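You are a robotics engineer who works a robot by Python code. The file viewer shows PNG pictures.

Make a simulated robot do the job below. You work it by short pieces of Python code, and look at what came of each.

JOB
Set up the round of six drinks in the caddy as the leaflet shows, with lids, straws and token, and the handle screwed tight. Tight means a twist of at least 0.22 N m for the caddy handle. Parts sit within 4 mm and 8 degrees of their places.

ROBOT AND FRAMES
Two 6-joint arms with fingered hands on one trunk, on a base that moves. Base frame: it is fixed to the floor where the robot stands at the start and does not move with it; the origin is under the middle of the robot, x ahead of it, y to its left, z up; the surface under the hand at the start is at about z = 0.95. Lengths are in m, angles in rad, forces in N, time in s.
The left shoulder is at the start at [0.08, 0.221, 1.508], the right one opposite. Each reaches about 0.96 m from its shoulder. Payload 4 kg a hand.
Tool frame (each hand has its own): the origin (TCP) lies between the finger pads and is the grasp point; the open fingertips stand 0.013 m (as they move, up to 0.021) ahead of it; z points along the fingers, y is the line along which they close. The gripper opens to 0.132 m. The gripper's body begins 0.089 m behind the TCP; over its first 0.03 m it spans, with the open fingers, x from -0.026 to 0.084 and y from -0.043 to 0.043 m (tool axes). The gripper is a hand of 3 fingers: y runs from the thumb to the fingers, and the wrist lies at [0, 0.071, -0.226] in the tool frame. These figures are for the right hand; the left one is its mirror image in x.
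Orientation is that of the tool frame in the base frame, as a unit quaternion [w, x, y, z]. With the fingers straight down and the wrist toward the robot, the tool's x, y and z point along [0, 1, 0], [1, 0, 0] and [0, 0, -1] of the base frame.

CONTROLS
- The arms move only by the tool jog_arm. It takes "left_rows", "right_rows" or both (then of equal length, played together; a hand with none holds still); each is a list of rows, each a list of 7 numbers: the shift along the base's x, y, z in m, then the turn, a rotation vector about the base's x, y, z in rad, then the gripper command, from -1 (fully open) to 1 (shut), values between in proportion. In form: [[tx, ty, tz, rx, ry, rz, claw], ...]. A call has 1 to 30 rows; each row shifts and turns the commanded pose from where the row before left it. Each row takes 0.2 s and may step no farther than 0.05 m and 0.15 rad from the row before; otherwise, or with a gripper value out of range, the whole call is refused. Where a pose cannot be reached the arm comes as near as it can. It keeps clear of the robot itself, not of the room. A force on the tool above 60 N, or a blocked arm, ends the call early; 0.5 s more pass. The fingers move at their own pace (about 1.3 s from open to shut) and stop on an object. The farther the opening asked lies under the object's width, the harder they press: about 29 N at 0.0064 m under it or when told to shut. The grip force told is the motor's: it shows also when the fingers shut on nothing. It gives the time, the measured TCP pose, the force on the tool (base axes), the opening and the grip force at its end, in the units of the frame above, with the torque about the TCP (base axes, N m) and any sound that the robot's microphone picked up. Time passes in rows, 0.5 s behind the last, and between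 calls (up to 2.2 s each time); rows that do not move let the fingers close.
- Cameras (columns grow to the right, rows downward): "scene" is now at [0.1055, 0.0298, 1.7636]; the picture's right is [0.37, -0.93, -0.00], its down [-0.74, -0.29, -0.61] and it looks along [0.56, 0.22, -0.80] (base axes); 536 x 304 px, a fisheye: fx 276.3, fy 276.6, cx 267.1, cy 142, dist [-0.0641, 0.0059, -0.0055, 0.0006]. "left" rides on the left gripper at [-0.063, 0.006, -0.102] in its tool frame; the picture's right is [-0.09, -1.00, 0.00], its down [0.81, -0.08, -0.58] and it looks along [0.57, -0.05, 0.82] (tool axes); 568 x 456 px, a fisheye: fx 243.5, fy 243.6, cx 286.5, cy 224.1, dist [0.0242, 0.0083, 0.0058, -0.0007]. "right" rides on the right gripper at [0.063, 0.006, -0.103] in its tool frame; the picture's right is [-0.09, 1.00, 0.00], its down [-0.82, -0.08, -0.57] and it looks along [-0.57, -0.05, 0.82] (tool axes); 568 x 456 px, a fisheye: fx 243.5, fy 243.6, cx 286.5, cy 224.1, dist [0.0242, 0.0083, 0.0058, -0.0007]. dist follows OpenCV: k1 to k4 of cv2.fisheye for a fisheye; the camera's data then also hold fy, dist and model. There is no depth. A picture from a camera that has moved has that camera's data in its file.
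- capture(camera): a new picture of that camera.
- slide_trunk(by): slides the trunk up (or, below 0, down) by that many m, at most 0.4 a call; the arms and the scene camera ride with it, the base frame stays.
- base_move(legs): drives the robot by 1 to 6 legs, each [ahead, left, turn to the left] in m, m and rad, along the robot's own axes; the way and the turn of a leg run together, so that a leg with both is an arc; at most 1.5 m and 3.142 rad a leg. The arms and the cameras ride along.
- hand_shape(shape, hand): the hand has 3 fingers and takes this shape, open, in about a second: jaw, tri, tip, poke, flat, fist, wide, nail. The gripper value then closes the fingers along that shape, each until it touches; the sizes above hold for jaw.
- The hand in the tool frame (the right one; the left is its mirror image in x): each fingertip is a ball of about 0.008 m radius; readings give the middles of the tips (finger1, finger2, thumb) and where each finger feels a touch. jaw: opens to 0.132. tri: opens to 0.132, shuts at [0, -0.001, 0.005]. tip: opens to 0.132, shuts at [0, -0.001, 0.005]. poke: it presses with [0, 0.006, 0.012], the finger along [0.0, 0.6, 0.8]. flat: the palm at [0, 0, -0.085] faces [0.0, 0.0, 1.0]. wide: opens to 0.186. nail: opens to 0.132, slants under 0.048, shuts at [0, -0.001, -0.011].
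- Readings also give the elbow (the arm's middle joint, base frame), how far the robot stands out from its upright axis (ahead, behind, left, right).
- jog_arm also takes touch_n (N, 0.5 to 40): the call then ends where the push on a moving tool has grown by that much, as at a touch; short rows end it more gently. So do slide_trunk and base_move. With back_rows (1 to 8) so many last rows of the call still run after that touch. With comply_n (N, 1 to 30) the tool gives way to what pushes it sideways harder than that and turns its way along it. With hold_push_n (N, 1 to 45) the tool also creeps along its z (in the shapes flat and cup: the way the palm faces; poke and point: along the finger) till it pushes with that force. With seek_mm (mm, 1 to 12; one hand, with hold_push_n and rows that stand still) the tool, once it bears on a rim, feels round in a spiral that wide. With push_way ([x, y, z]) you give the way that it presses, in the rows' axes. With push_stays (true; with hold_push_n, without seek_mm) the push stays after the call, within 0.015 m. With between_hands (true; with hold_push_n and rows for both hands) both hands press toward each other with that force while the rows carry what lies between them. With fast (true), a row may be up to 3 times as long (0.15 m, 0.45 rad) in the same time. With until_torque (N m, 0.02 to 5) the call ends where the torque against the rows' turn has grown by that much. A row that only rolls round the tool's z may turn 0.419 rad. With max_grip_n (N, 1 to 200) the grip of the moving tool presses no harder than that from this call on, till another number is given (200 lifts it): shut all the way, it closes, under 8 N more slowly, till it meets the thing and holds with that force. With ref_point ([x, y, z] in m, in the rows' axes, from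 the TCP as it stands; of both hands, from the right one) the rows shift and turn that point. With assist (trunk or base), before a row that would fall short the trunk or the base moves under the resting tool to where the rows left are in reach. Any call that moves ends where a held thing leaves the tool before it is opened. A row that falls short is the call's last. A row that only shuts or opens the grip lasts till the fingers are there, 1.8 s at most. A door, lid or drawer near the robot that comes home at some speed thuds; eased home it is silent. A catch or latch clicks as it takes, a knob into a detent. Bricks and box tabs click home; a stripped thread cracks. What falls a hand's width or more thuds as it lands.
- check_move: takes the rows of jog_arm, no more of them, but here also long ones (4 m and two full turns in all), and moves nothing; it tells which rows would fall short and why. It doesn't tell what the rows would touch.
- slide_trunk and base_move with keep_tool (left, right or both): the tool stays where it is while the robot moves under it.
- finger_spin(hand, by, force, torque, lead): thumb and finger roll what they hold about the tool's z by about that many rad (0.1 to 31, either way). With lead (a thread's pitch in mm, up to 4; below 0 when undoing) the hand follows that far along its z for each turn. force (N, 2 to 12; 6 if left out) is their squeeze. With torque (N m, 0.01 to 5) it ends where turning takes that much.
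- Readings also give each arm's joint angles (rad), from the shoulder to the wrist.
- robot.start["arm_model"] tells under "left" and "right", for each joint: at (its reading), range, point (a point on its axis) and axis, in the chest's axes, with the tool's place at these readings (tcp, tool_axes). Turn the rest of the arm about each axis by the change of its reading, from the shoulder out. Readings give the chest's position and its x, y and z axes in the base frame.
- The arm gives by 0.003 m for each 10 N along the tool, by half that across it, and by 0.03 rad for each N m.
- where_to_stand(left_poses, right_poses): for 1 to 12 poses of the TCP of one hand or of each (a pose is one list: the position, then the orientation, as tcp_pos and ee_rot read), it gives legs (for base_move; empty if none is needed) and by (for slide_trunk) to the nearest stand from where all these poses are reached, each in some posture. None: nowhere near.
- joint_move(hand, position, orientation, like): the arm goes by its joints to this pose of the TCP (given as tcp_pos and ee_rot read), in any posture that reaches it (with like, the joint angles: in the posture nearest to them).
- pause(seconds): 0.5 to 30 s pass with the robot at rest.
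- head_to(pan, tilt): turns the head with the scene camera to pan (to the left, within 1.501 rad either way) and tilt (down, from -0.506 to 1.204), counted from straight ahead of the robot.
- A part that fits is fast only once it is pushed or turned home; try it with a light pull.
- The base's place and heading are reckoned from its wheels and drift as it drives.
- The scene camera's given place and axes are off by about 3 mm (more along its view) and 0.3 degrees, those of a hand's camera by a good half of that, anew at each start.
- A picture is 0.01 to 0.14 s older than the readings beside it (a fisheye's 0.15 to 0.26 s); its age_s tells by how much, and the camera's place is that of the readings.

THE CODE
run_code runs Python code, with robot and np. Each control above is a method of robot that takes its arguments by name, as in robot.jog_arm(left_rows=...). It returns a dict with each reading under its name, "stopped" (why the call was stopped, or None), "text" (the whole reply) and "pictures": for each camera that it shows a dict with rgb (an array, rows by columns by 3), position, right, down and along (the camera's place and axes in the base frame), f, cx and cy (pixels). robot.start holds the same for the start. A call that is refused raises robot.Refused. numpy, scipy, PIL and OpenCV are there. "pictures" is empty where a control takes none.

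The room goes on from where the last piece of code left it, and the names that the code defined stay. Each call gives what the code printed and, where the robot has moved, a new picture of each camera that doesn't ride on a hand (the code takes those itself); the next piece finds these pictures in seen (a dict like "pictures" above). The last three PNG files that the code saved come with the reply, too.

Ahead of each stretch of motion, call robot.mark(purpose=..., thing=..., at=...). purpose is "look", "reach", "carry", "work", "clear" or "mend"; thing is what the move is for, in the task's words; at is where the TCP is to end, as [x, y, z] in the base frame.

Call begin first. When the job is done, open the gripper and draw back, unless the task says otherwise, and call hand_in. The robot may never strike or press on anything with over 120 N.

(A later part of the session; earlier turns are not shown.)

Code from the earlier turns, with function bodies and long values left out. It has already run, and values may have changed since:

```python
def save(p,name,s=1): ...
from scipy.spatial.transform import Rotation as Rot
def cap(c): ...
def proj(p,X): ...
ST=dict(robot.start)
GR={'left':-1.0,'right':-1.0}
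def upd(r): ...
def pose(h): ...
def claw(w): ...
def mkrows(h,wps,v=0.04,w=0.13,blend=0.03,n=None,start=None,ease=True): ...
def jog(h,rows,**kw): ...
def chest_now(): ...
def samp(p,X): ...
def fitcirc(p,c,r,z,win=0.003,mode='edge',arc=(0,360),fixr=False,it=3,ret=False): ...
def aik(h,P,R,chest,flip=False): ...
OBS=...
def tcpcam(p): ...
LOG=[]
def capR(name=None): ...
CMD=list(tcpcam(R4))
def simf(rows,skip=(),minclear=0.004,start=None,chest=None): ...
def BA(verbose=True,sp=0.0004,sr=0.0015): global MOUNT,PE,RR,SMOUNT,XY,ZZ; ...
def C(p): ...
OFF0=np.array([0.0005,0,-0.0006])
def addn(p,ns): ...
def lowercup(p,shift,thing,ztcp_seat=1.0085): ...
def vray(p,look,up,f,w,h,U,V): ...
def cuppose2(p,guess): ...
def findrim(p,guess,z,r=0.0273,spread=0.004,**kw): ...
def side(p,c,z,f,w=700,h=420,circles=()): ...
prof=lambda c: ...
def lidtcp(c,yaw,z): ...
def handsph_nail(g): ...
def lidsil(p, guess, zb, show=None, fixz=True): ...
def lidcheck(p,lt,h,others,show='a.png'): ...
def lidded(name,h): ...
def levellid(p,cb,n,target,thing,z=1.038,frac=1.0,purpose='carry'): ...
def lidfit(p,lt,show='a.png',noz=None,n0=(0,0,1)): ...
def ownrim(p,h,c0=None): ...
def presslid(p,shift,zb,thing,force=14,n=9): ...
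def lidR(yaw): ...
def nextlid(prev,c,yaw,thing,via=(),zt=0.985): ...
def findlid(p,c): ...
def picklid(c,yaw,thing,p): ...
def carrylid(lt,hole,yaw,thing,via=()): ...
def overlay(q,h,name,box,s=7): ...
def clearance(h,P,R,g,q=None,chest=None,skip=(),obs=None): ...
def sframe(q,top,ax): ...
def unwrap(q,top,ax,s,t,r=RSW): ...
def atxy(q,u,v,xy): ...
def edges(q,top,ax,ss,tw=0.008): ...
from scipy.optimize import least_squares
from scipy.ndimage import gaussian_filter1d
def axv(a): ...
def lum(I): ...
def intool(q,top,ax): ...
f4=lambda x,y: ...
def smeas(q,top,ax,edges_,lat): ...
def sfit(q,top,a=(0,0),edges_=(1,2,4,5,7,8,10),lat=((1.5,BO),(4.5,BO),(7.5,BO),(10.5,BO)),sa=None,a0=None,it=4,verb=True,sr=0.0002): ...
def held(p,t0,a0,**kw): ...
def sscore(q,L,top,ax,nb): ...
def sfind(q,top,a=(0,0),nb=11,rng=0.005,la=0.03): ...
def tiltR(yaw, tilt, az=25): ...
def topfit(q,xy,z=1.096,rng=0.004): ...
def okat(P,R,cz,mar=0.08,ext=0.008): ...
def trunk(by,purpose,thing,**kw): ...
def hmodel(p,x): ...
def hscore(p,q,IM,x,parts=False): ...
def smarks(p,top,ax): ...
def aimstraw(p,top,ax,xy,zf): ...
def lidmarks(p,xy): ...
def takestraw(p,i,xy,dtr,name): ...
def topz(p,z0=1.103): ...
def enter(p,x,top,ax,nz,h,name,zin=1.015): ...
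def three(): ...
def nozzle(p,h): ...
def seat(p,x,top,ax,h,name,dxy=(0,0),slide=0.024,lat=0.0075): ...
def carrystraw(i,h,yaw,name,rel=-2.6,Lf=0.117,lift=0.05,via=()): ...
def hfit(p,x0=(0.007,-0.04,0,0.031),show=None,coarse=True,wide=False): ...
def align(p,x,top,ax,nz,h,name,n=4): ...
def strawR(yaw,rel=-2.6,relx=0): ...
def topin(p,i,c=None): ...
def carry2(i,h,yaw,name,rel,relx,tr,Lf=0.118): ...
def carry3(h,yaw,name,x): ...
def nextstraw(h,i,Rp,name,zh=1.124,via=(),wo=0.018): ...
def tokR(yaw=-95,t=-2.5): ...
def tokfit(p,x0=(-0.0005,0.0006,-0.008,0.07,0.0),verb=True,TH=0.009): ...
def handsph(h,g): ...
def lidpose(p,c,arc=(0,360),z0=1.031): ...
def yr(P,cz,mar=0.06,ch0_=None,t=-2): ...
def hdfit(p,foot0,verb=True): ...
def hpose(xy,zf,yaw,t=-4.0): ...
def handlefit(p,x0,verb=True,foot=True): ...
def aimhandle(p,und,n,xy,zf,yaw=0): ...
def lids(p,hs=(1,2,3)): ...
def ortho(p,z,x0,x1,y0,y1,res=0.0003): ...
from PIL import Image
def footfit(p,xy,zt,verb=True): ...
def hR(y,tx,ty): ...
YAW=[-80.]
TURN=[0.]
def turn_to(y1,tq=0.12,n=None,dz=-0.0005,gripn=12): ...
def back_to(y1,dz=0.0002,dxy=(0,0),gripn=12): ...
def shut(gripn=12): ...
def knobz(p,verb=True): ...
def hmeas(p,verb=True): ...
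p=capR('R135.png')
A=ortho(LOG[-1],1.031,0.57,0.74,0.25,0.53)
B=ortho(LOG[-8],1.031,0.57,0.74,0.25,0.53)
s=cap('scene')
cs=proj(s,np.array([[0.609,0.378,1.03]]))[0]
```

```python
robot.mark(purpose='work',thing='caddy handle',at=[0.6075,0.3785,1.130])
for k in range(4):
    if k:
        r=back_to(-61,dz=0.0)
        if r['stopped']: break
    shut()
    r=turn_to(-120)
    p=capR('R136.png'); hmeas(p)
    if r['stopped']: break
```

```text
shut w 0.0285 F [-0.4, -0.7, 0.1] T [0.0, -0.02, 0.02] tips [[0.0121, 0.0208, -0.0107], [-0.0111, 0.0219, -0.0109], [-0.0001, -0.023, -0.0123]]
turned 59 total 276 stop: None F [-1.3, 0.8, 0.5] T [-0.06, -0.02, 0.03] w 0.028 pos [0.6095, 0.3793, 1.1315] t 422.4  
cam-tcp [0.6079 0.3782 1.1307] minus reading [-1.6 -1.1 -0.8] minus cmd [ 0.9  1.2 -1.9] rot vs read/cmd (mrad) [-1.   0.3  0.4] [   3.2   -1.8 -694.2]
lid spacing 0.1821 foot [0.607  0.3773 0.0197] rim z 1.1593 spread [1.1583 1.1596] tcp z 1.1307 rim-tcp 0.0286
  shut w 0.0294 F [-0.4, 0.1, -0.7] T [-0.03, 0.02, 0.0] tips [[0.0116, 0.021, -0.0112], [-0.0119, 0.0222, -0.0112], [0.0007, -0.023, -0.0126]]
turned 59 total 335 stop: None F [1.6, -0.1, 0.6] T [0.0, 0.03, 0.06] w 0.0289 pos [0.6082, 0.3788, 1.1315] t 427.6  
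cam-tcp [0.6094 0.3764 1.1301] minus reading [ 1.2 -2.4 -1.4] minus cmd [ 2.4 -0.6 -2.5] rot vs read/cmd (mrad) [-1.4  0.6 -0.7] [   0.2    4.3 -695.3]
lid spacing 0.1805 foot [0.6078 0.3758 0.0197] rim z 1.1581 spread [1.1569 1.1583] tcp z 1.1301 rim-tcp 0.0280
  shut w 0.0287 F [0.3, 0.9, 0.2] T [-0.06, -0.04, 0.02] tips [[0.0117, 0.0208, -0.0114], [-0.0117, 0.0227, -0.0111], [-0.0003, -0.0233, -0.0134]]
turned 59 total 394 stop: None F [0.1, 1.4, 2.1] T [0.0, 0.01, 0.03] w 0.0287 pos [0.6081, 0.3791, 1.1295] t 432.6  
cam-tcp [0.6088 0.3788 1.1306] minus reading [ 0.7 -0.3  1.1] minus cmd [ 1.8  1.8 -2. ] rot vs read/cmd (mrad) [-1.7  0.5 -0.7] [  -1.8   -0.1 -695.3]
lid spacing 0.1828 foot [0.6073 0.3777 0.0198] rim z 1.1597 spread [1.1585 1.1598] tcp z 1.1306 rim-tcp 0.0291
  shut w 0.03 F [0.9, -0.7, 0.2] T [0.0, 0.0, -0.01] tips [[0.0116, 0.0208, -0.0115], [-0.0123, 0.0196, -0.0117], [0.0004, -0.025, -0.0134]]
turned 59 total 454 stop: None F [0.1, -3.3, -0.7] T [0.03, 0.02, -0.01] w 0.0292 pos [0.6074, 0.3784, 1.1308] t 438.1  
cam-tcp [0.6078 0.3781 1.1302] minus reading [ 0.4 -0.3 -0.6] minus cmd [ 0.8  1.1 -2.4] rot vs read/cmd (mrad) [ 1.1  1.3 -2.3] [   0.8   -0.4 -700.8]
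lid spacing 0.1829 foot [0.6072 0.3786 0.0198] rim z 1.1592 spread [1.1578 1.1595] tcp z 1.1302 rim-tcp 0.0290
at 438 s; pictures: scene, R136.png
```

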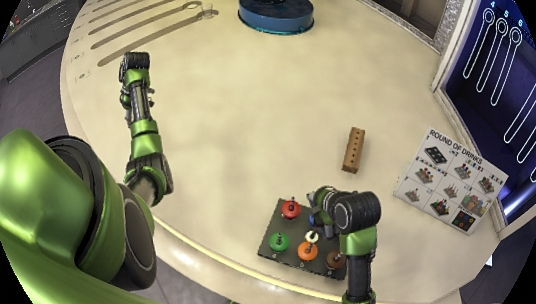

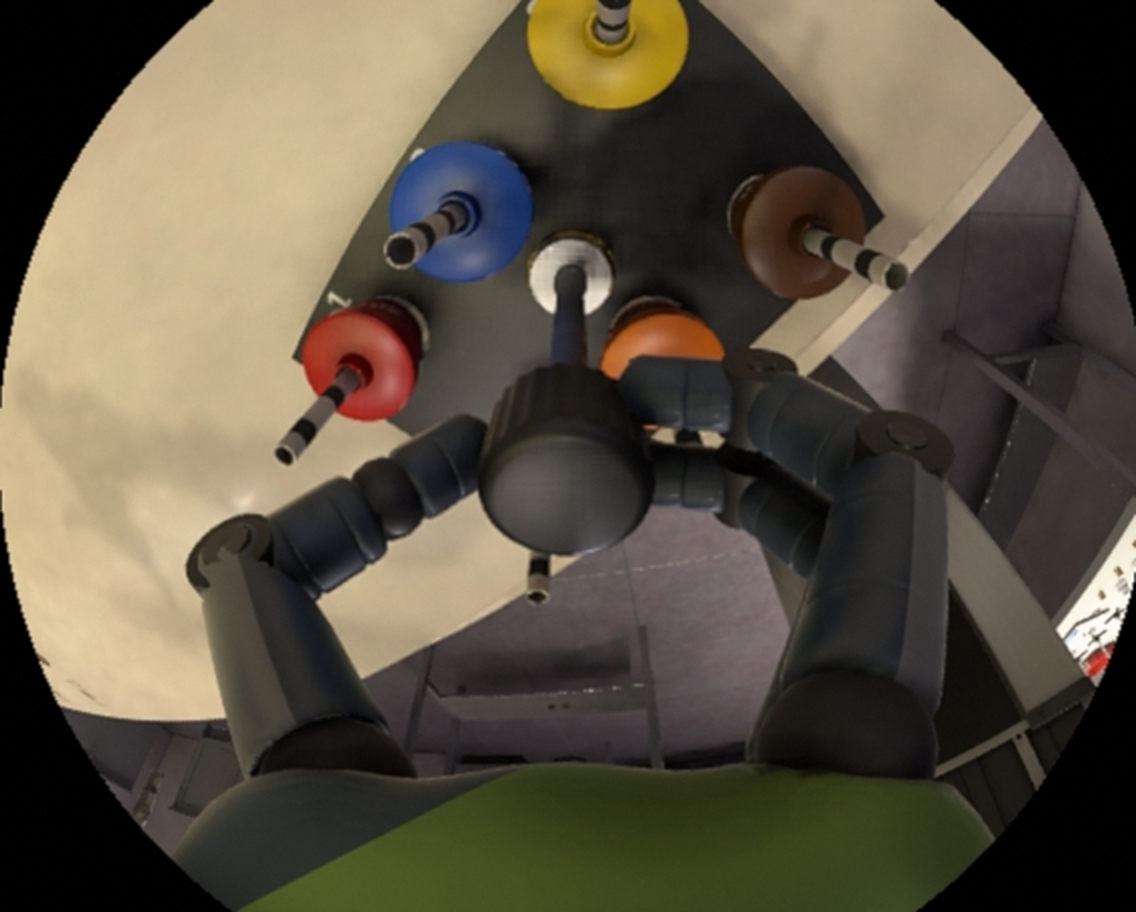

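```python
import glob,os
print(sorted(glob.glob('*.png'),key=os.path.getmtime)[:60])
P=np.array([0.6075,0.3785,1.128]); ch=chest_now(); h=ch[3]
for back in (0.15,0.2,0.25,0.3,0.35,0.4):
  o=[]
  for left in (-0.25,-0.15,0,0.15):
    c=(ch[0]-back*np.cos(h)-left*np.sin(h),ch[1]-back*np.sin(h)+left*np.cos(h),ch[2],h)
    o.append((left,yr(P,1.58,ch0_=c,t=0)))
  print(back,o)
s=cap('scene'); l=cap('left')
def mk(s,name,hw,sc):
    q=C(s); cs=proj(q,np.array([[0.6075,0.378,0.995]]))[0]; print(name,cs,s['position'])
    im=Image.fromarray(s['rgb']).crop((int(cs[0]-hw),int(cs[1]-hw),int(cs[0]+hw),int(cs[1]+hw))).resize((2*hw*sc,2*hw*sc),Image.BICUBIC); im.save(name)
mk(s,'sz.png',16,28); save(l,'L.png',2)
```

```text
['scene.png', 'left.png', 'right.png', 'c.png', 'b.png', 'a.png', 'R128.png', 'z128.png', 's128.png', 'cmp.png', 'R129.png', 'z129.png', 'R130.png', 'R131.png', 'R132.png', 'R133.png', 'R134.png', 'R135.png', 'o.png', 's135.png', 'R136.png']
0.15 [(-0.25, [[-225, -135], [-110, -20]]), (-0.15, [[-230, -140], [-115, -30]]), (0, [[-230, -155], [-130, -55]]), (0.15, [[-240, -175], [-145, -80]])]
0.2 [(-0.25, [[-200, -135], [-115, -50]]), (-0.15, [[-250, -145], [-120, -15]]), (0, [[-235, -155], [-130, -50]]), (0.15, [[-245, -175], [-145, -75]])]
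0.25 [(-0.25, [[-165, -140], [-115, -90]]), (-0.15, [[-225, -145], [-120, -45]]), (0, [[-250, -160], [-135, -40]]), (0.15, [[-255, -175], [-145, -65]])]
0.3 [(-0.25, []), (-0.15, [[-190, -145], [-125, -80]]), (0, [[-255, -160], [-135, -40]]), (0.15, [[-270, -175], [-150, -50]])]
0.35 [(-0.25, []), (-0.15, []), (0, [[-215, -160], [-135, -80]]), (0.15, [[-250, -175], [-150, -70]])]
0.4 [(-0.25, []), (-0.15, []), (0, []), (0.15, [[-210, -170], [-150, -115]])]
sz.png [311.0748 237.5706] [0.3113 0.3483 1.8277]
at 438 s; pictures: sz.png, L.png
```

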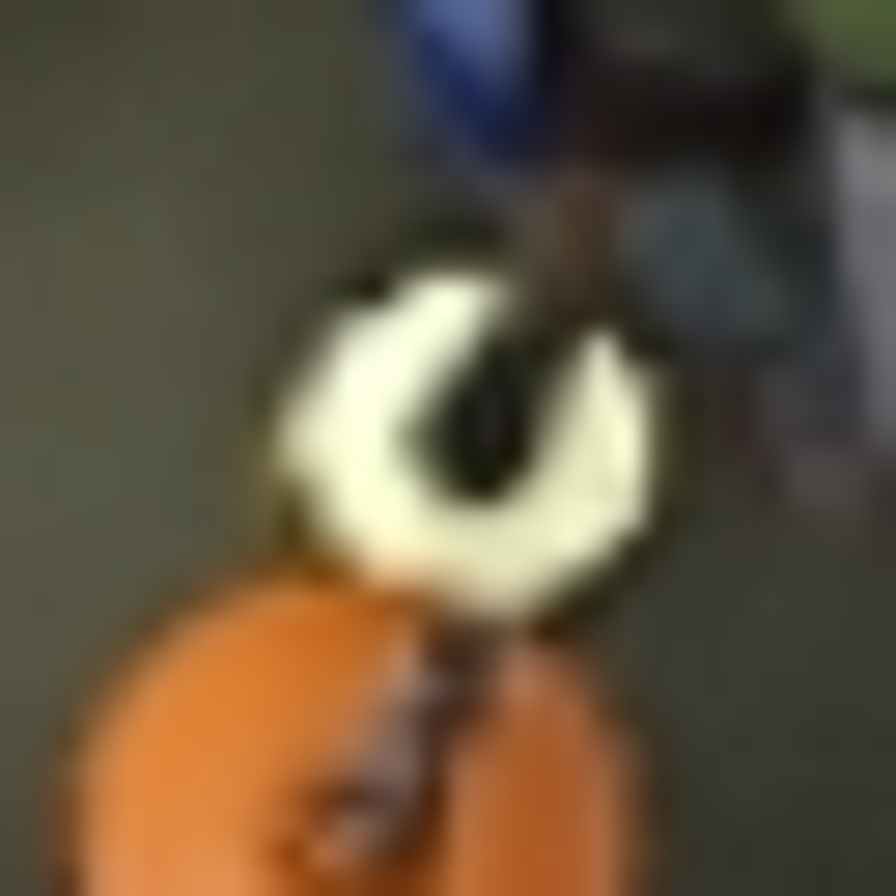

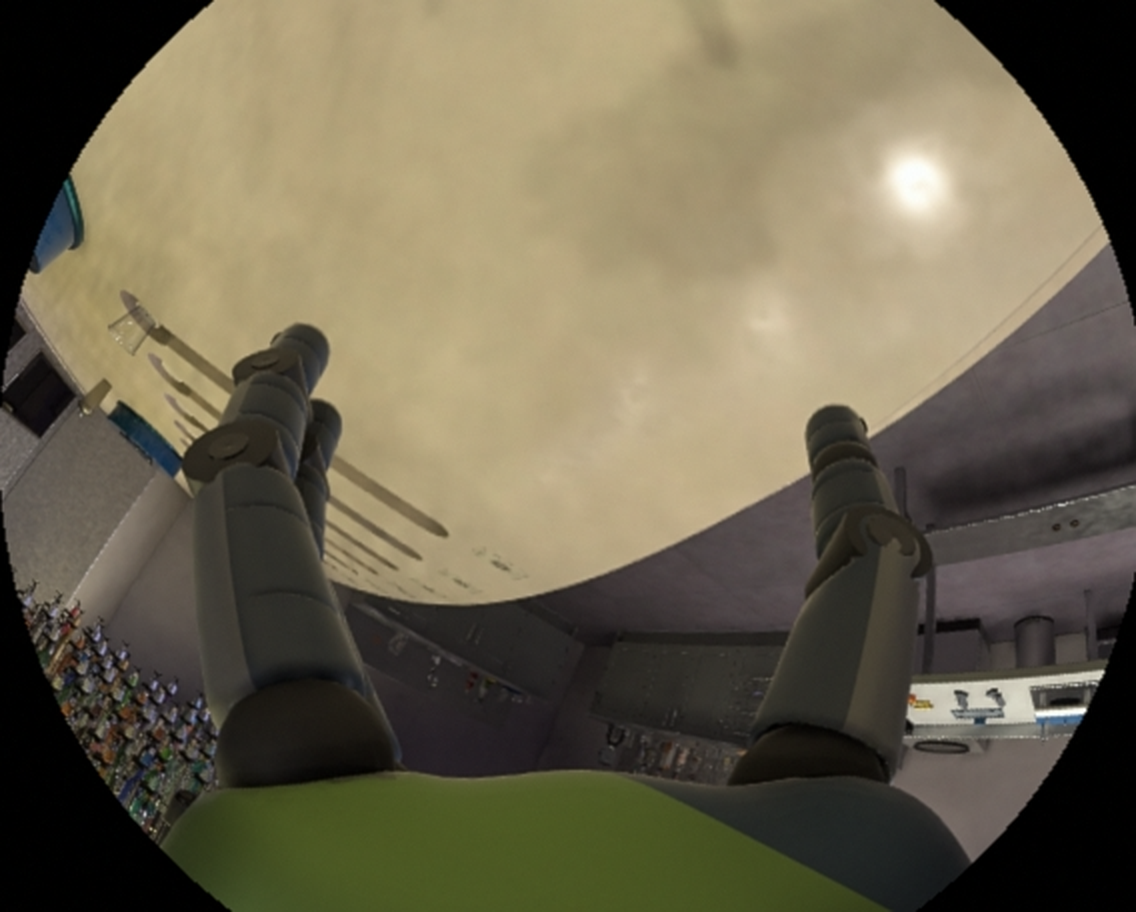

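```python
def kcen():
    t=np.array(ST['right_fingertips'])[:,:2]
    s=least_squares(lambda x: np.r_[np.linalg.norm(t-x[:2],axis=1)-x[2]],[0,0,0.024]).x
    return np.array([0,s[1],0])
def strokes(n):
    for k in range(n):
        e=pose('right')[1]@kcen()*0.35
        r=back_to(-61,dz=0.0002,dxy=e[:2])
        if r['stopped']: return r
        shut()
        r=turn_to(-120,dz=-0.0003)
        p=capR('R137.png'); hmeas(p)
        if r['stopped'] or abs(ST['right_torque'][2])>0.12: return r
    return r
robot.mark(purpose='work',thing='caddy handle',at=[0.6075,0.3785,1.130])
r=strokes(5)
```

```text
shut w 0.0278 F [-0.9, 0.2, -0.6] T [-0.02, -0.03, 0.01] tips [[0.0124, 0.0213, -0.0113], [-0.0123, 0.0221, -0.0112], [-0.0001, -0.0229, -0.0111]]
turned 59 total 512 stop: None F [0.8, 0.0, 0.4] T [0.01, 0.03, 0.05] w 0.0278 pos [0.6089, 0.3779, 1.1297] t 443.1  
cam-tcp [0.609  0.3792 1.1294] minus reading [ 0.1  1.3 -0.3] minus cmd [ 2.   2.2 -3.2] rot vs read/cmd (mrad) [-0.3 -3.2  0.2] [   0.5    0.9 -692. ]
lid spacing 0.1823 foot [0.608  0.3785 0.0197] rim z 1.1589 spread [1.1579 1.1593] tcp z 1.1294 rim-tcp 0.0295
  shut w 0.0282 F [-0.4, -0.8, -0.9] T [-0.06, 0.01, -0.03] tips [[0.012, 0.0218, -0.0117], [-0.0115, 0.0219, -0.0116], [0.0, -0.0241, -0.0123]]
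turned 59 total 571 stop: None F [2.3, -0.5, -1.0] T [-0.03, 0.02, 0.04] w 0.0282 pos [0.6069, 0.3792, 1.1304] t 448.4  
cam-tcp [0.6086 0.3795 1.1294] minus reading [ 1.7  0.3 -1. ] minus cmd [ 1.6  2.5 -3.2] rot vs read/cmd (mrad) [-2.1 -2.1  0.8] [  -1.7    1.3 -695.8]
lid spacing 0.1826 foot [0.6079 0.3782 0.0197] rim z 1.1589 spread [1.1578 1.1595] tcp z 1.1294 rim-tcp 0.0295
  shut w 0.0286 F [0.9, 1.7, 0.0] T [-0.03, -0.01, 0.0] tips [[0.0121, 0.0202, -0.0106], [-0.0126, 0.0208, -0.0113], [-0.0001, -0.0242, -0.013]]
turned 59 total 630 stop: None F [0.6, 2.7, -0.2] T [-0.02, 0.04, 0.01] w 0.0282 pos [0.6076, 0.3768, 1.1292] t 454.0  
cam-tcp [0.6085 0.378  1.1292] minus reading [ 0.9  1.2 -0. ] minus cmd [ 1.5  1.  -3.4] rot vs read/cmd (mrad) [-1.9  0.3 -1.7] [   0.3   -2.2 -698.3]
lid spacing 0.1822 foot [0.6077 0.3777 0.0197] rim z 1.1582 spread [1.157  1.1589] tcp z 1.1292 rim-tcp 0.0290
  shut w 0.0282 F [-0.2, 0.4, 0.7] T [-0.01, -0.03, 0.0] tips [[0.0118, 0.0212, -0.0108], [-0.0123, 0.0219, -0.0117], [0.0006, -0.0221, -0.0125]]
turned 59 total 689 stop: None F [2.8, 3.5, -0.6] T [-0.04, 0.03, 0.02] w 0.0282 pos [0.6075, 0.3793, 1.1295] t 459.2  
cam-tcp [0.6091 0.3785 1.1277] minus reading [ 1.6 -0.8 -1.8] minus cmd [ 2.1  1.5 -4.9] rot vs read/cmd (mrad) [-1.4 -1.6 -0.8] [  -0.8   -2.  -699.3]
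lid spacing 0.1810 foot [0.6088 0.3769 0.0196] rim z 1.1575 spread [1.1564 1.1639] tcp z 1.1277 rim-tcp 0.0298
  shut w 0.0283 F [-1.2, 2.0, 0.9] T [0.01, 0.0, 0.02] tips [[0.0114, 0.0219, -0.0116], [-0.0124, 0.0213, -0.0111], [-0.0004, -0.0243, -0.0115]]
turned 59 total 748 stop: None F [-0.8, 2.6, 0.9] T [-0.05, 0.03, 0.02] w 0.0279 pos [0.6068, 0.3788, 1.1289] t 464.7  
cam-tcp [0.6079 0.3786 1.1287] minus reading [ 1.1 -0.2 -0.2] minus cmd [ 0.9  1.6 -3.9] rot vs read/cmd (mrad) [-2.4  1.2 -0.2] [  -2.6   -1.8 -694.8]
lid spacing 0.1821 foot [0.6081 0.3775 0.0197] rim z 1.1580 spread [1.1568 1.1582] tcp z 1.1287 rim-tcp 0.0293
at 465 s; pictures: scene, R137.png
```

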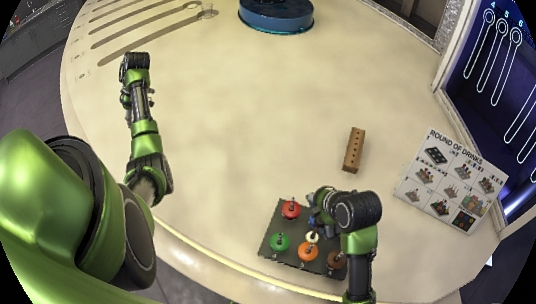

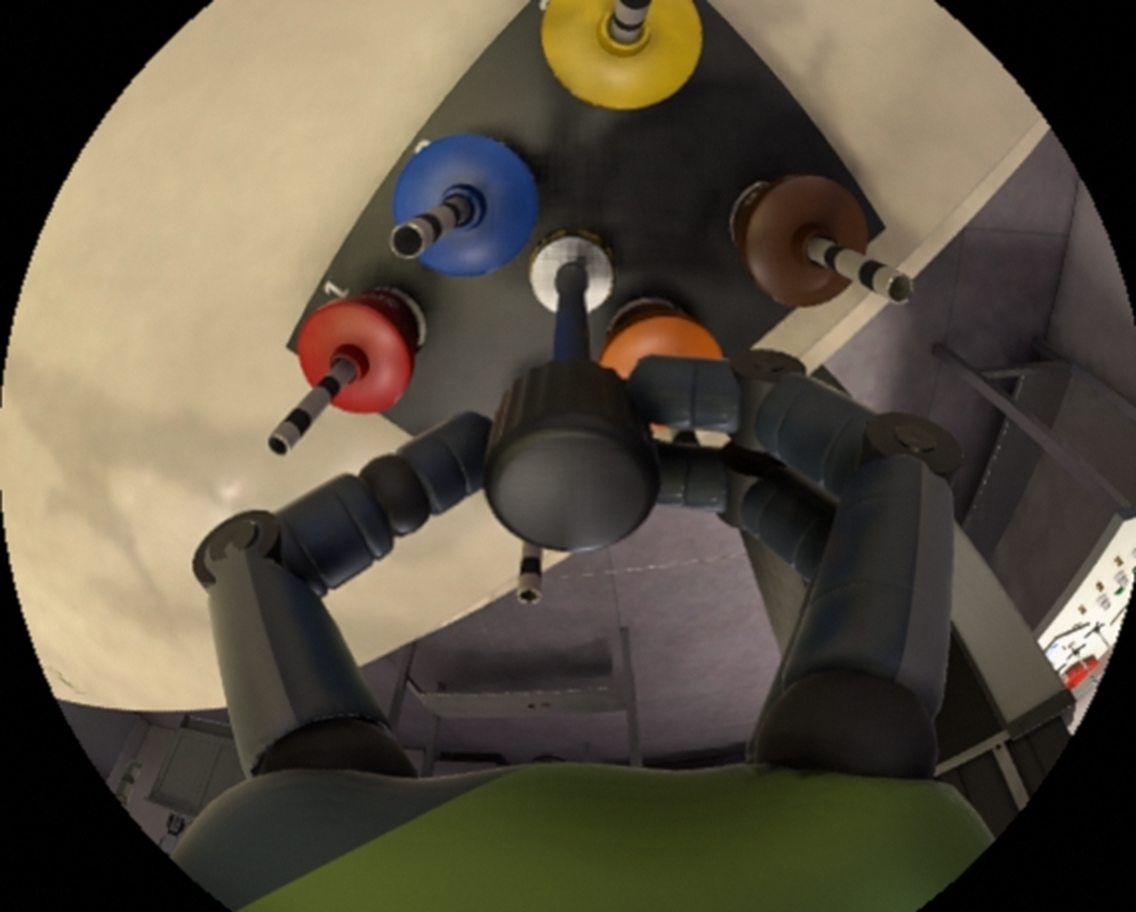

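```python
def shut_turn(y1,tq=0.12,dz=-0.0003,gripn=12):
    a=np.radians(y1-YAW[0]); n=5
    wt=np.ones(n); wt[0]=0.7; wt[-1]=0.7; wt/=wt.sum()
    rows=[[0,0,0,0,0,0,1.0]]+[[0,0,float(dz*w),0,0,float(a*w),1.0] for w in wt]
    R0=pose('right')[1]
    r=upd(robot.jog_arm(right_rows=rows,until_torque=tq,max_grip_n=gripn)); GR['right']=1.0
    d=np.degrees(Rot.from_matrix(pose('right')[1]@R0.T).as_rotvec()[2]); TURN[0]+=-d
    if r['stopped']: YAW[0]+=d
    else: YAW[0]=y1
    print('turned %.0f total %.0f'%(-d,TURN[0]),'stop:',r['stopped'],'F',ST['right_force'],'T',ST['right_torque'],'w',ST['right_width'],'pos',ST['right_tcp_pos'],'t',ST['clock'],r.get('heard',''))
    return r
def strokes(n):
    for k in range(n):
        e=pose('right')[1]@kcen()*0.3
        r=back_to(-60,dz=0.0001,dxy=e[:2])
        if r['stopped']: return r
        r=shut_turn(-120.5,dz=-0.0003)
        p=cap('right'); p['tcp']=pose('right'); LOG.append(p); hmeas(p)
        if r['stopped'] or abs(ST['right_torque'][2])>0.12 or r.get('heard'): break
    save(p,'R138.png',2)
    return r
robot.mark(purpose='work',thing='caddy handle',at=[0.6075,0.3785,1.128])
r=strokes(6)
```

```text
turned 61 total 808 stop: None F [-0.9, 2.4, 1.0] T [-0.08, 0.0, 0.03] w 0.0282 pos [0.6073, 0.3787, 1.1302] t 469.6 
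lid spacing 0.1822 foot [0.6081 0.3788 0.0195] rim z 1.1573 spread [1.1563 1.1646] tcp z 1.1283 rim-tcp 0.0290
turned 61 total 869 stop: None F [1.9, -0.7, -0.1] T [0.01, -0.01, 0.04] w 0.0284 pos [0.6087, 0.3785, 1.1283] t 474.6 
lid spacing 0.1807 foot [0.6083 0.3776 0.0195] rim z 1.1568 spread [1.1556 1.1595] tcp z 1.1266 rim-tcp 0.0302
turned 61 total 930 stop: None F [-1.0, 2.9, 0.9] T [-0.04, 0.02, 0.05] w 0.0282 pos [0.6065, 0.3784, 1.1291] t 479.6 
lid spacing 0.1823 foot [0.6077 0.3777 0.0196] rim z 1.1572 spread [1.156  1.1575] tcp z 1.1282 rim-tcp 0.0290
turned 60 total 990 stop: None F [1.1, -1.3, 0.4] T [0.02, 0.01, 0.01] w 0.0284 pos [0.6062, 0.3789, 1.1288] t 484.5 
lid spacing 0.1828 foot [0.6086 0.3776 0.0196] rim z 1.1579 spread [1.1565 1.1607] tcp z 1.1287 rim-tcp 0.0292
turned 61 total 1051 stop: None F [-2.8, 1.1, 0.1] T [-0.02, -0.06, 0.04] w 0.0282 pos [0.6057, 0.3785, 1.1282] t 489.4 
lid spacing 0.1816 foot [0.6081 0.3775 0.0195] rim z 1.1566 spread [1.1564 1.1601] tcp z 1.1272 rim-tcp 0.0294
turned 44 total 1095 stop: stopped in row 6 (right hand): the torque grew by the amount asked; the commanded pose is now the measured one F [0.3, 1.1, 1.4] T [-0.01, 0.01, -0.2] w 0.0282 pos [0.6071, 0.378, 1.1276] t 494.3 
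lid spacing 0.1809 foot [0.6088 0.3771 0.0195] rim z 1.1570 spread [1.1564 1.1576] tcp z 1.1270 rim-tcp 0.0300
at 494 s; pictures: scene, R138.png
```

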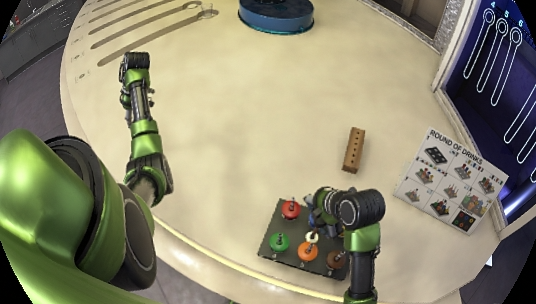

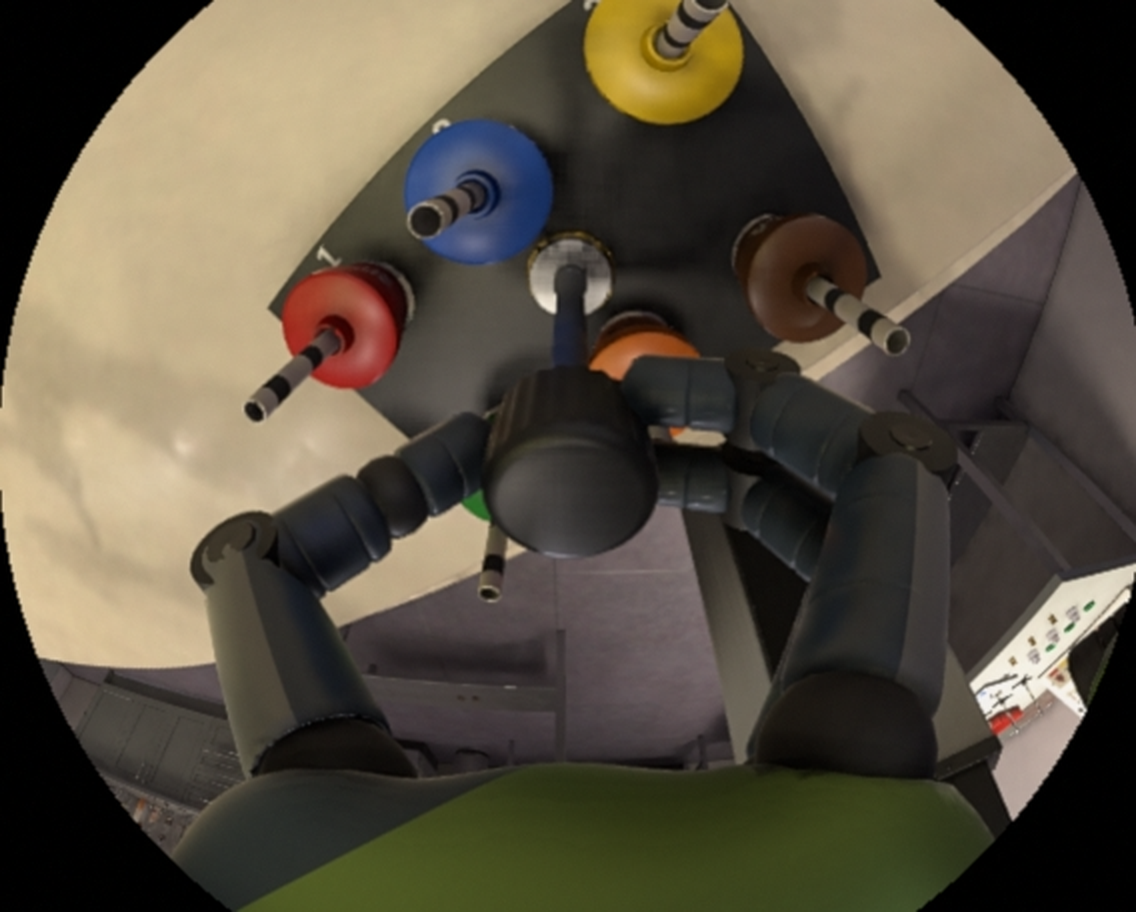

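```python
def tight(deg,n=3,gripn=22,**kw):
    a=-np.radians(deg)
    rows=[[0,0,0,0,0,float(a/n),1.0]]*n+[[0,0,0,0,0,0,1.0]]*2
    R0=pose('right')[1]
    r=upd(robot.jog_arm(right_rows=rows,max_grip_n=gripn,**kw))
    d=np.degrees(Rot.from_matrix(pose('right')[1]@R0.T).as_rotvec()[2]); TURN[0]+=-d; YAW[0]+=-deg
    print('turned %.1f yaw %.1f'%(-d,YAW[0]),'stop:',r['stopped'],'F',ST['right_force'],'T',ST['right_torque'],'gf',ST['right_grasp_force'],'w',ST['right_width'],'t',ST['clock'],r.get('heard',''))
    print([l for l in r['text'].split('\n') if 'mean' in l and 'right' in l], ST['right_fingertips'])
    return r
print(lids(LOG[-1]))
robot.mark(purpose='work',thing='caddy handle',at=[0.6075,0.3785,1.128])
r=tight(6)
p=cap('right'); LOG.append(p); lids(p); save(p,'R139.png',2)
```

```text
1 [0.6369 0.4814] 0.0316 [0.6367 0.4816] 0.0081
2 [0.6638 0.3964] 0.03 [0.6639 0.3971] 0.0075
3 [0.6947 0.31  ] 0.0311 [0.6951 0.3095] 0.0077
{1: (array([0.6369, 0.4814]), array([0.6367, 0.4816])), 2: (array([0.6638, 0.3964]), array([0.6639, 0.3971])), 3: (array([0.6947, 0.31  ]), array([0.6951, 0.3095]))}
turned 5.6 yaw -109.9 stop: None F [3.4, 0.2, 0.6] T [-0.06, 0.04, 0.23] gf 22.1 w 0.028 t 495.4 
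['right_mean force: [2.99, -0.48, 0.12]'] [[0.0123, 0.0199, -0.012], [-0.0121, 0.0206, -0.0109], [0.0, -0.0233, -0.0132]]
1 [0.6419 0.4798] 0.0295 [0.6418 0.4811] 0.0075
2 [0.6654 0.3922] 0.03 [0.6656 0.3926] 0.0075
3 [0.6901 0.3039] 0.031 [0.6904 0.3034] 0.0076
at 495 s; pictures: scene, R139.png
```

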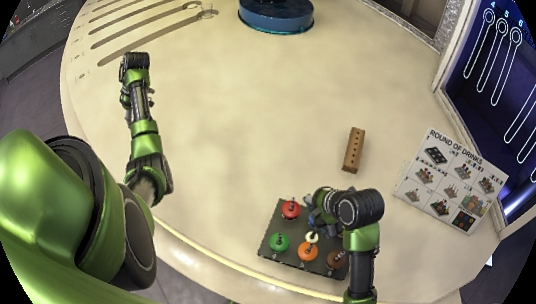

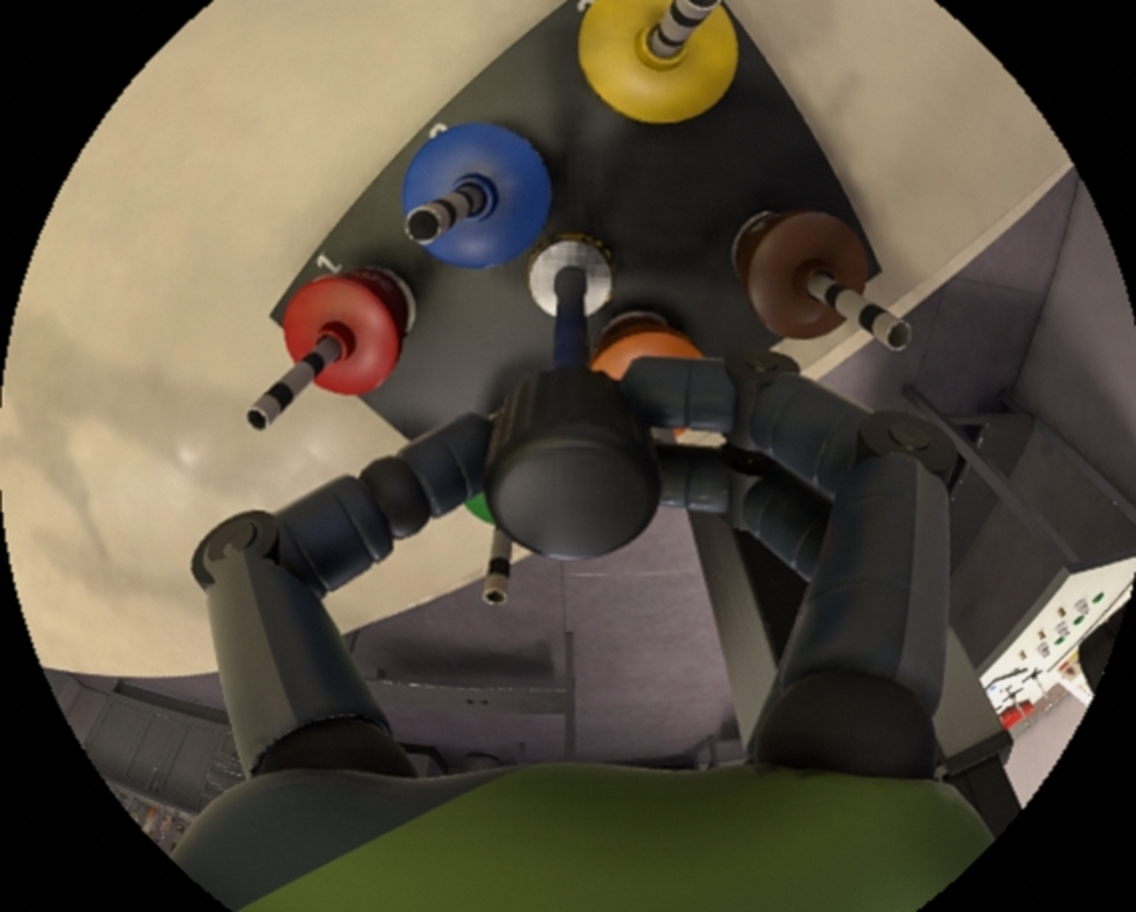

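```python
r=tight(4)
p=cap('right'); LOG.append(p); o=lids(p); save(p,'R140.png',2)
```

```text
turned 3.9 yaw -113.9 stop: None F [2.8, -0.5, 0.1] T [-0.04, 0.05, 0.24] gf 21.9 w 0.028 t 496.5 
['right_mean force: [2.88, -0.01, 0.24]'] [[0.0123, 0.0199, -0.012], [-0.0121, 0.0206, -0.0109], [0.0, -0.0233, -0.0132]]
1 [0.6419 0.4792] 0.0293 [0.6418 0.4801] 0.0072
2 [0.6651 0.3925] 0.0296 [0.6651 0.3927] 0.0076
3 [0.689  0.3038] 0.0308 [0.6892 0.3034] 0.0076
at 497 s; pictures: scene, R140.png
```

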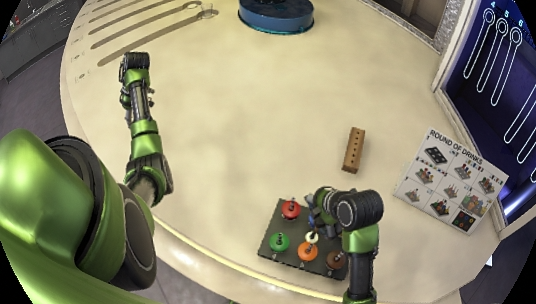

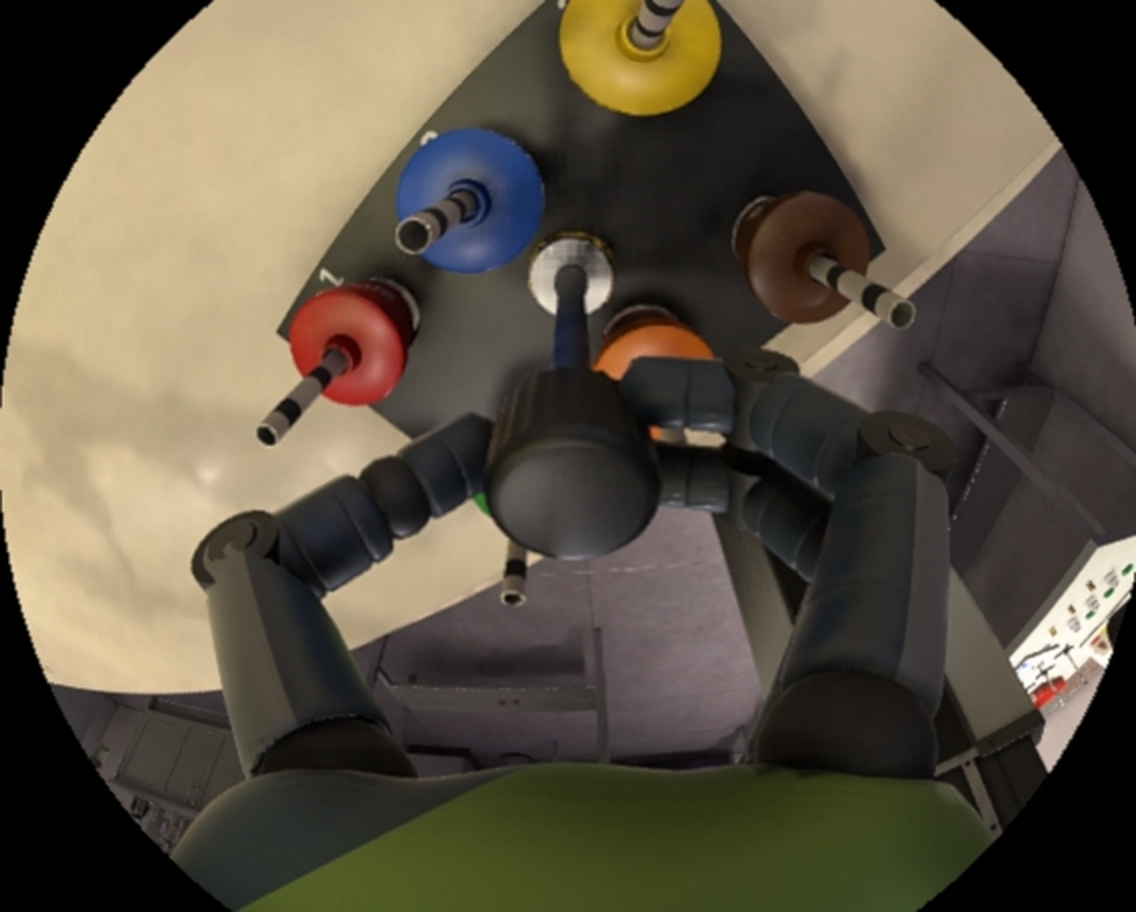

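```python
r=tight(7,n=4)
p=cap('right'); LOG.append(p); o=lids(p); save(p,'R141.png',2)
print(ST['right_joint angles'])
```

```text
turned 7.1 yaw -120.9 stop: None F [2.6, -0.8, -0.1] T [-0.04, 0.03, 0.3] gf 22.2 w 0.028 t 497.8 
['right_mean force: [2.74, -0.25, 0.02]'] [[0.0123, 0.0199, -0.012], [-0.0121, 0.0206, -0.0109], [0.0, -0.0233, -0.0132]]
1 [0.6415 0.4816] 0.0294 [0.6411 0.4824] 0.0071
2 [0.6642 0.3946] 0.0297 [0.6644 0.3952] 0.0079
3 [0.6877 0.3056] 0.0308 [0.688  0.3053] 0.0075
[-0.529, -0.093, 0.0, 2.253, 0.169, -1.489, 2.92]
at 498 s; pictures: scene, R141.png
```

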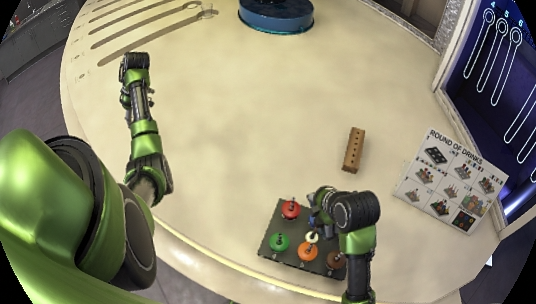

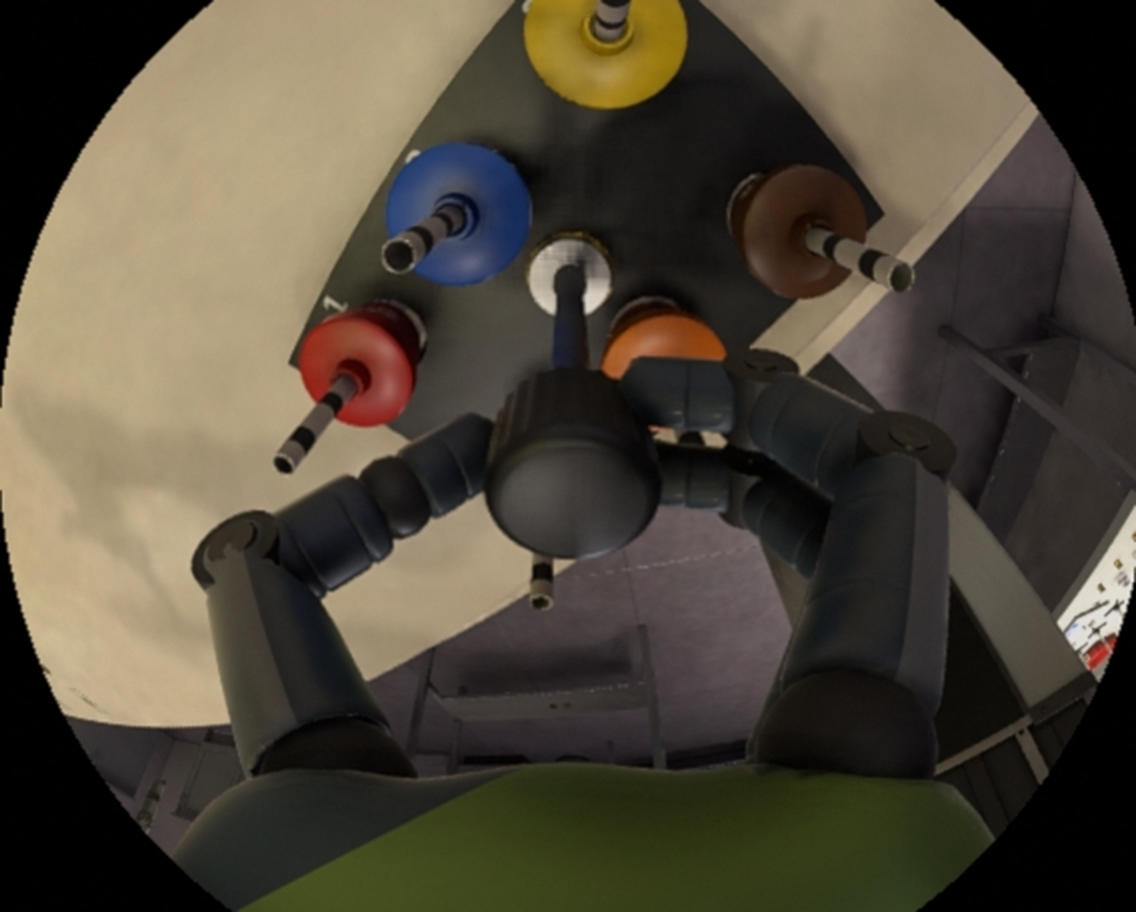

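```python
CMD[0],CMD[1]=tcpcam(p)[0]-OFF0,tokR(-120.9,0)
P0=CMD[0].copy()
OBS['handle']=(0.6078,0.378,0.0185,1.159)
gw=claw(0.062)
GR['right']=gw
wps=[(P0+[0,0,0.075],tokR(-116,0),gw),(np.array([0.63,0.13,1.215]),tokR(-95,0),claw(0.1))]
rows=mkrows('right',wps,v=0.04,w=0.1,blend=0.02,start=tuple(CMD))
rows=[[0,0,0,0,0,0,gw]]+rows+[[0,0,0,0,0,0,rows[-1][6]]]
print(np.round(rows,3))
print(simf(rows[1:],minclear=0.002))
print(robot.check_move(right_rows=rows)['text'][:300])
```

```text
[[ 0.     0.     0.     0.     0.     0.     0.061]
 [ 0.     0.     0.019  0.     0.     0.021  0.061]
 [ 0.    -0.     0.037  0.     0.     0.043  0.061]
 [ 0.002 -0.026  0.02   0.     0.     0.06   0.   ]
 [ 0.003 -0.036  0.002  0.     0.     0.053 -0.083]
 [ 0.003 -0.037  0.002  0.     0.     0.055 -0.17 ]
 [ 0.003 -0.037  0.002  0.     0.     0.055 -0.256]
 [ 0.003 -0.037  0.002  0.     0.     0.055 -0.342]
 [ 0.003 -0.036  0.002  0.     0.     0.053 -0.426]
 [ 0.002 -0.026  0.001  0.     0.     0.038 -0.486]
 [ 0.001 -0.012  0.001  0.     0.     0.018 -0.515]
 [ 0.     0.     0.     0.     0.     0.    -0.515]]
11 rows; joint margin -0.24 (9, array([ 0.39, -0.01,  2.47,  0.96, -2.24,  2.22])) ext 0.349 elbow z 1.20 dq 0.15 {'handle': (0.013, 0)}
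False
right hand would fall short: row 8, 9, 10, 11 (row 8: joint 3, 5 at its end (1 is at the shoulder); short by 0.02 m and 0.035 rad; no clear posture reaches the last pose from here; it does with the base -0.141 m ahead and -0.141 to the left; it does with the tool turned by [0.332, -0.401, 0.0] rad a
at 498 s; pictures: scene
```

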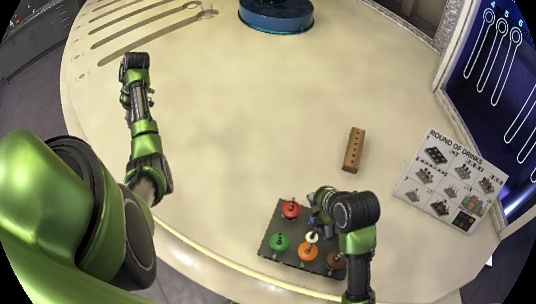

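```python
ch=chest_now(); best=[]
for x in (0.62,0.66,0.70,0.74):
  for y in (0.08,0.12,0.16):
    for z in (1.19,1.21):
      for yaw in (-115,-105,-95,-85):
        for tx in (0,10,20):
          for ty in (0,10,20):
            R=hR(yaw,tx,ty); s=aik('right',np.array([x,y,z]),R,ch)
            if s is not None and s[0][6]>0: best.append((round(s[1],2),x,y,z,yaw,tx,ty))
best.sort(reverse=True); print(best[:10]); print([b for b in best if b[5]==0 and b[6]==0][:6]); print([b for b in best if b[5]==10 and b[6]==0][:6])
print({k:np.round(v,3) for k,v in OBS.items()})
```

```text
[(np.float64(0.29), 0.74, 0.12, 1.19, -115, 20, 10), (np.float64(0.28), 0.74, 0.16, 1.19, -115, 20, 0), (np.float64(0.28), 0.74, 0.12, 1.19, -105, 20, 20), (np.float64(0.26), 0.74, 0.16, 1.19, -105, 20, 10), (np.float64(0.26), 0.74, 0.16, 1.19, -115, 20, 10), (np.float64(0.25), 0.74, 0.16, 1.21, -115, 20, 0), (np.float64(0.25), 0.74, 0.16, 1.19, -105, 20, 20), (np.float64(0.25), 0.74, 0.16, 1.19, -115, 10, 10), (np.float64(0.25), 0.74, 0.12, 1.21, -115, 20, 10), (np.float64(0.25), 0.74, 0.08, 1.19, -115, 20, 20)]
[(np.float64(0.09), 0.74, 0.16, 1.19, -115, 0, 0), (np.float64(0.07), 0.7, 0.16, 1.19, -115, 0, 0), (np.float64(0.06), 0.66, 0.16, 1.19, -115, 0, 0), (np.float64(0.04), 0.74, 0.16, 1.21, -115, 0, 0), (np.float64(0.04), 0.74, 0.12, 1.19, -115, 0, 0), (np.float64(0.03), 0.62, 0.16, 1.19, -115, 0, 0)]
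[(np.float64(0.19), 0.74, 0.16, 1.19, -115, 10, 0), (np.float64(0.17), 0.7, 0.16, 1.19, -115, 10, 0), (np.float64(0.15), 0.74, 0.16, 1.21, -115, 10, 0), (np.float64(0.13), 0.74, 0.12, 1.19, -115, 10, 0), (np.float64(0.13), 0.7, 0.16, 1.21, -115, 10, 0), (np.float64(0.13), 0.66, 0.16, 1.19, -115, 10, 0)]
{'red': array([0.64 , 0.482, 0.031, 1.032]), 'blue': array([0.664, 0.394, 0.03 , 1.032]), 'yellow': array([0.689, 0.304, 0.031, 1.032]), 'green': array([0.529, 0.452, 0.031, 1.032]), 'cola': array([0.578, 0.274, 0.031, 1.032]), 'orange': array([0.552, 0.363, 0.03 , 1.032]), 'orange_n': array([0.552, 0.363, 0.01 , 1.04 ]), 'green_n': array([0.529, 0.452, 0.01 , 1.04 ]), 'cola_n': array([0.578, 0.274, 0.01 , 1.04 ]), 'yellow_n': array([0.689, 0.304, 0.01 , 1.04 ]), 'red_n': array([0.64 , 0.482, 0.01 , 1.04 ]), 'blue_n': array([0.664, 0.393, 0.01 , 1.04 ]), 'st6': array([0.578, 0.274, 0.005, 1.104]), 'st5': array([0.552, 0.363, 0.005, 1.104]), 'st4': array([0.529, 0.452, 0.005, 1.104]), 'st3': array([0.689, 0.304, 0.005, 1.104]), 'st2': array([0.664, 0.394, 0.005, 1.104]), 'st1': array([0.64 , 0.482, 0.005, 1.104]), 'handle': array([0.608, 0.378, 0.018, 1.159])}
at 498 s; pictures: none, as the robot has not moved
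```

```python
wps=[(P0+[0,0,0.072],hR(-116,3,0),gw),(np.array([0.73,0.13,1.205]),hR(-112,18,8),claw(0.12))]
rows=mkrows('right',wps,v=0.04,w=0.1,blend=0.015,start=tuple(CMD))
rows=[[0,0,0,0,0,0,gw]]+rows+[[0,0,0,0,0,0,rows[-1][6]]]
ok=simf(rows[1:],minclear=0.005); t=robot.check_move(right_rows=rows)['text']; print(t[:200])
if ok and t.startswith('every row'):
    robot.mark(purpose='clear',thing='caddy handle',at=[0.73,0.13,1.205])
    r=jog('right',rows); CMD[0],CMD[1]=wps[-1][0],wps[-1][1]
    p=capR('R142.png')
    s=cap('scene'); cs=proj(C(s),np.array([[0.609,0.378,1.03]]))[0]
    Image.fromarray(s['rgb']).crop((int(cs[0]-70),int(cs[1]-60),int(cs[0]+70),int(cs[1]+55))).resize((980,805),Image.BICUBIC).save('s142.png')
```

```text
12 rows; joint margin 0.09 (0, array([-0.52, -0.07,  2.28,  0.19, -1.52,  2.91])) ext 0.350 elbow z 1.20 dq 0.15 {'handle': (0.013, 0)}
every row is in reach
right fingertips at the last pose, as now bent (base frame): [[0.731, 0.104, 1.213], [0.709, 0.112, 1.208], [0.734, 0.146, 1.225]]
right stop: None pos [0.7302 0.1285 1.2048] z [ 0.241  0.228 -0.943] F [-0.4, 0.5, -0.5] T [-0.02, -0.02, 0.04] w 0.1209 gf 0.0 q [ 0.54 -0.01  0.    2.32  1.02 -1.8   2.14] chest z 1.572 t 501.7
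    right joints allow a turn about the tool's z of: [0.873, -0.349]
cam-tcp [0.7315 0.1276 1.2044] minus reading [ 1.3 -0.9 -0.4] minus cmd [ 1.5 -2.4 -0.6] rot vs read/cmd (mrad) [-0.8  3.2 -0.9] [-7.   4.9 -3.1]
at 502 s; pictures: scene, R142.png, s142.png
```

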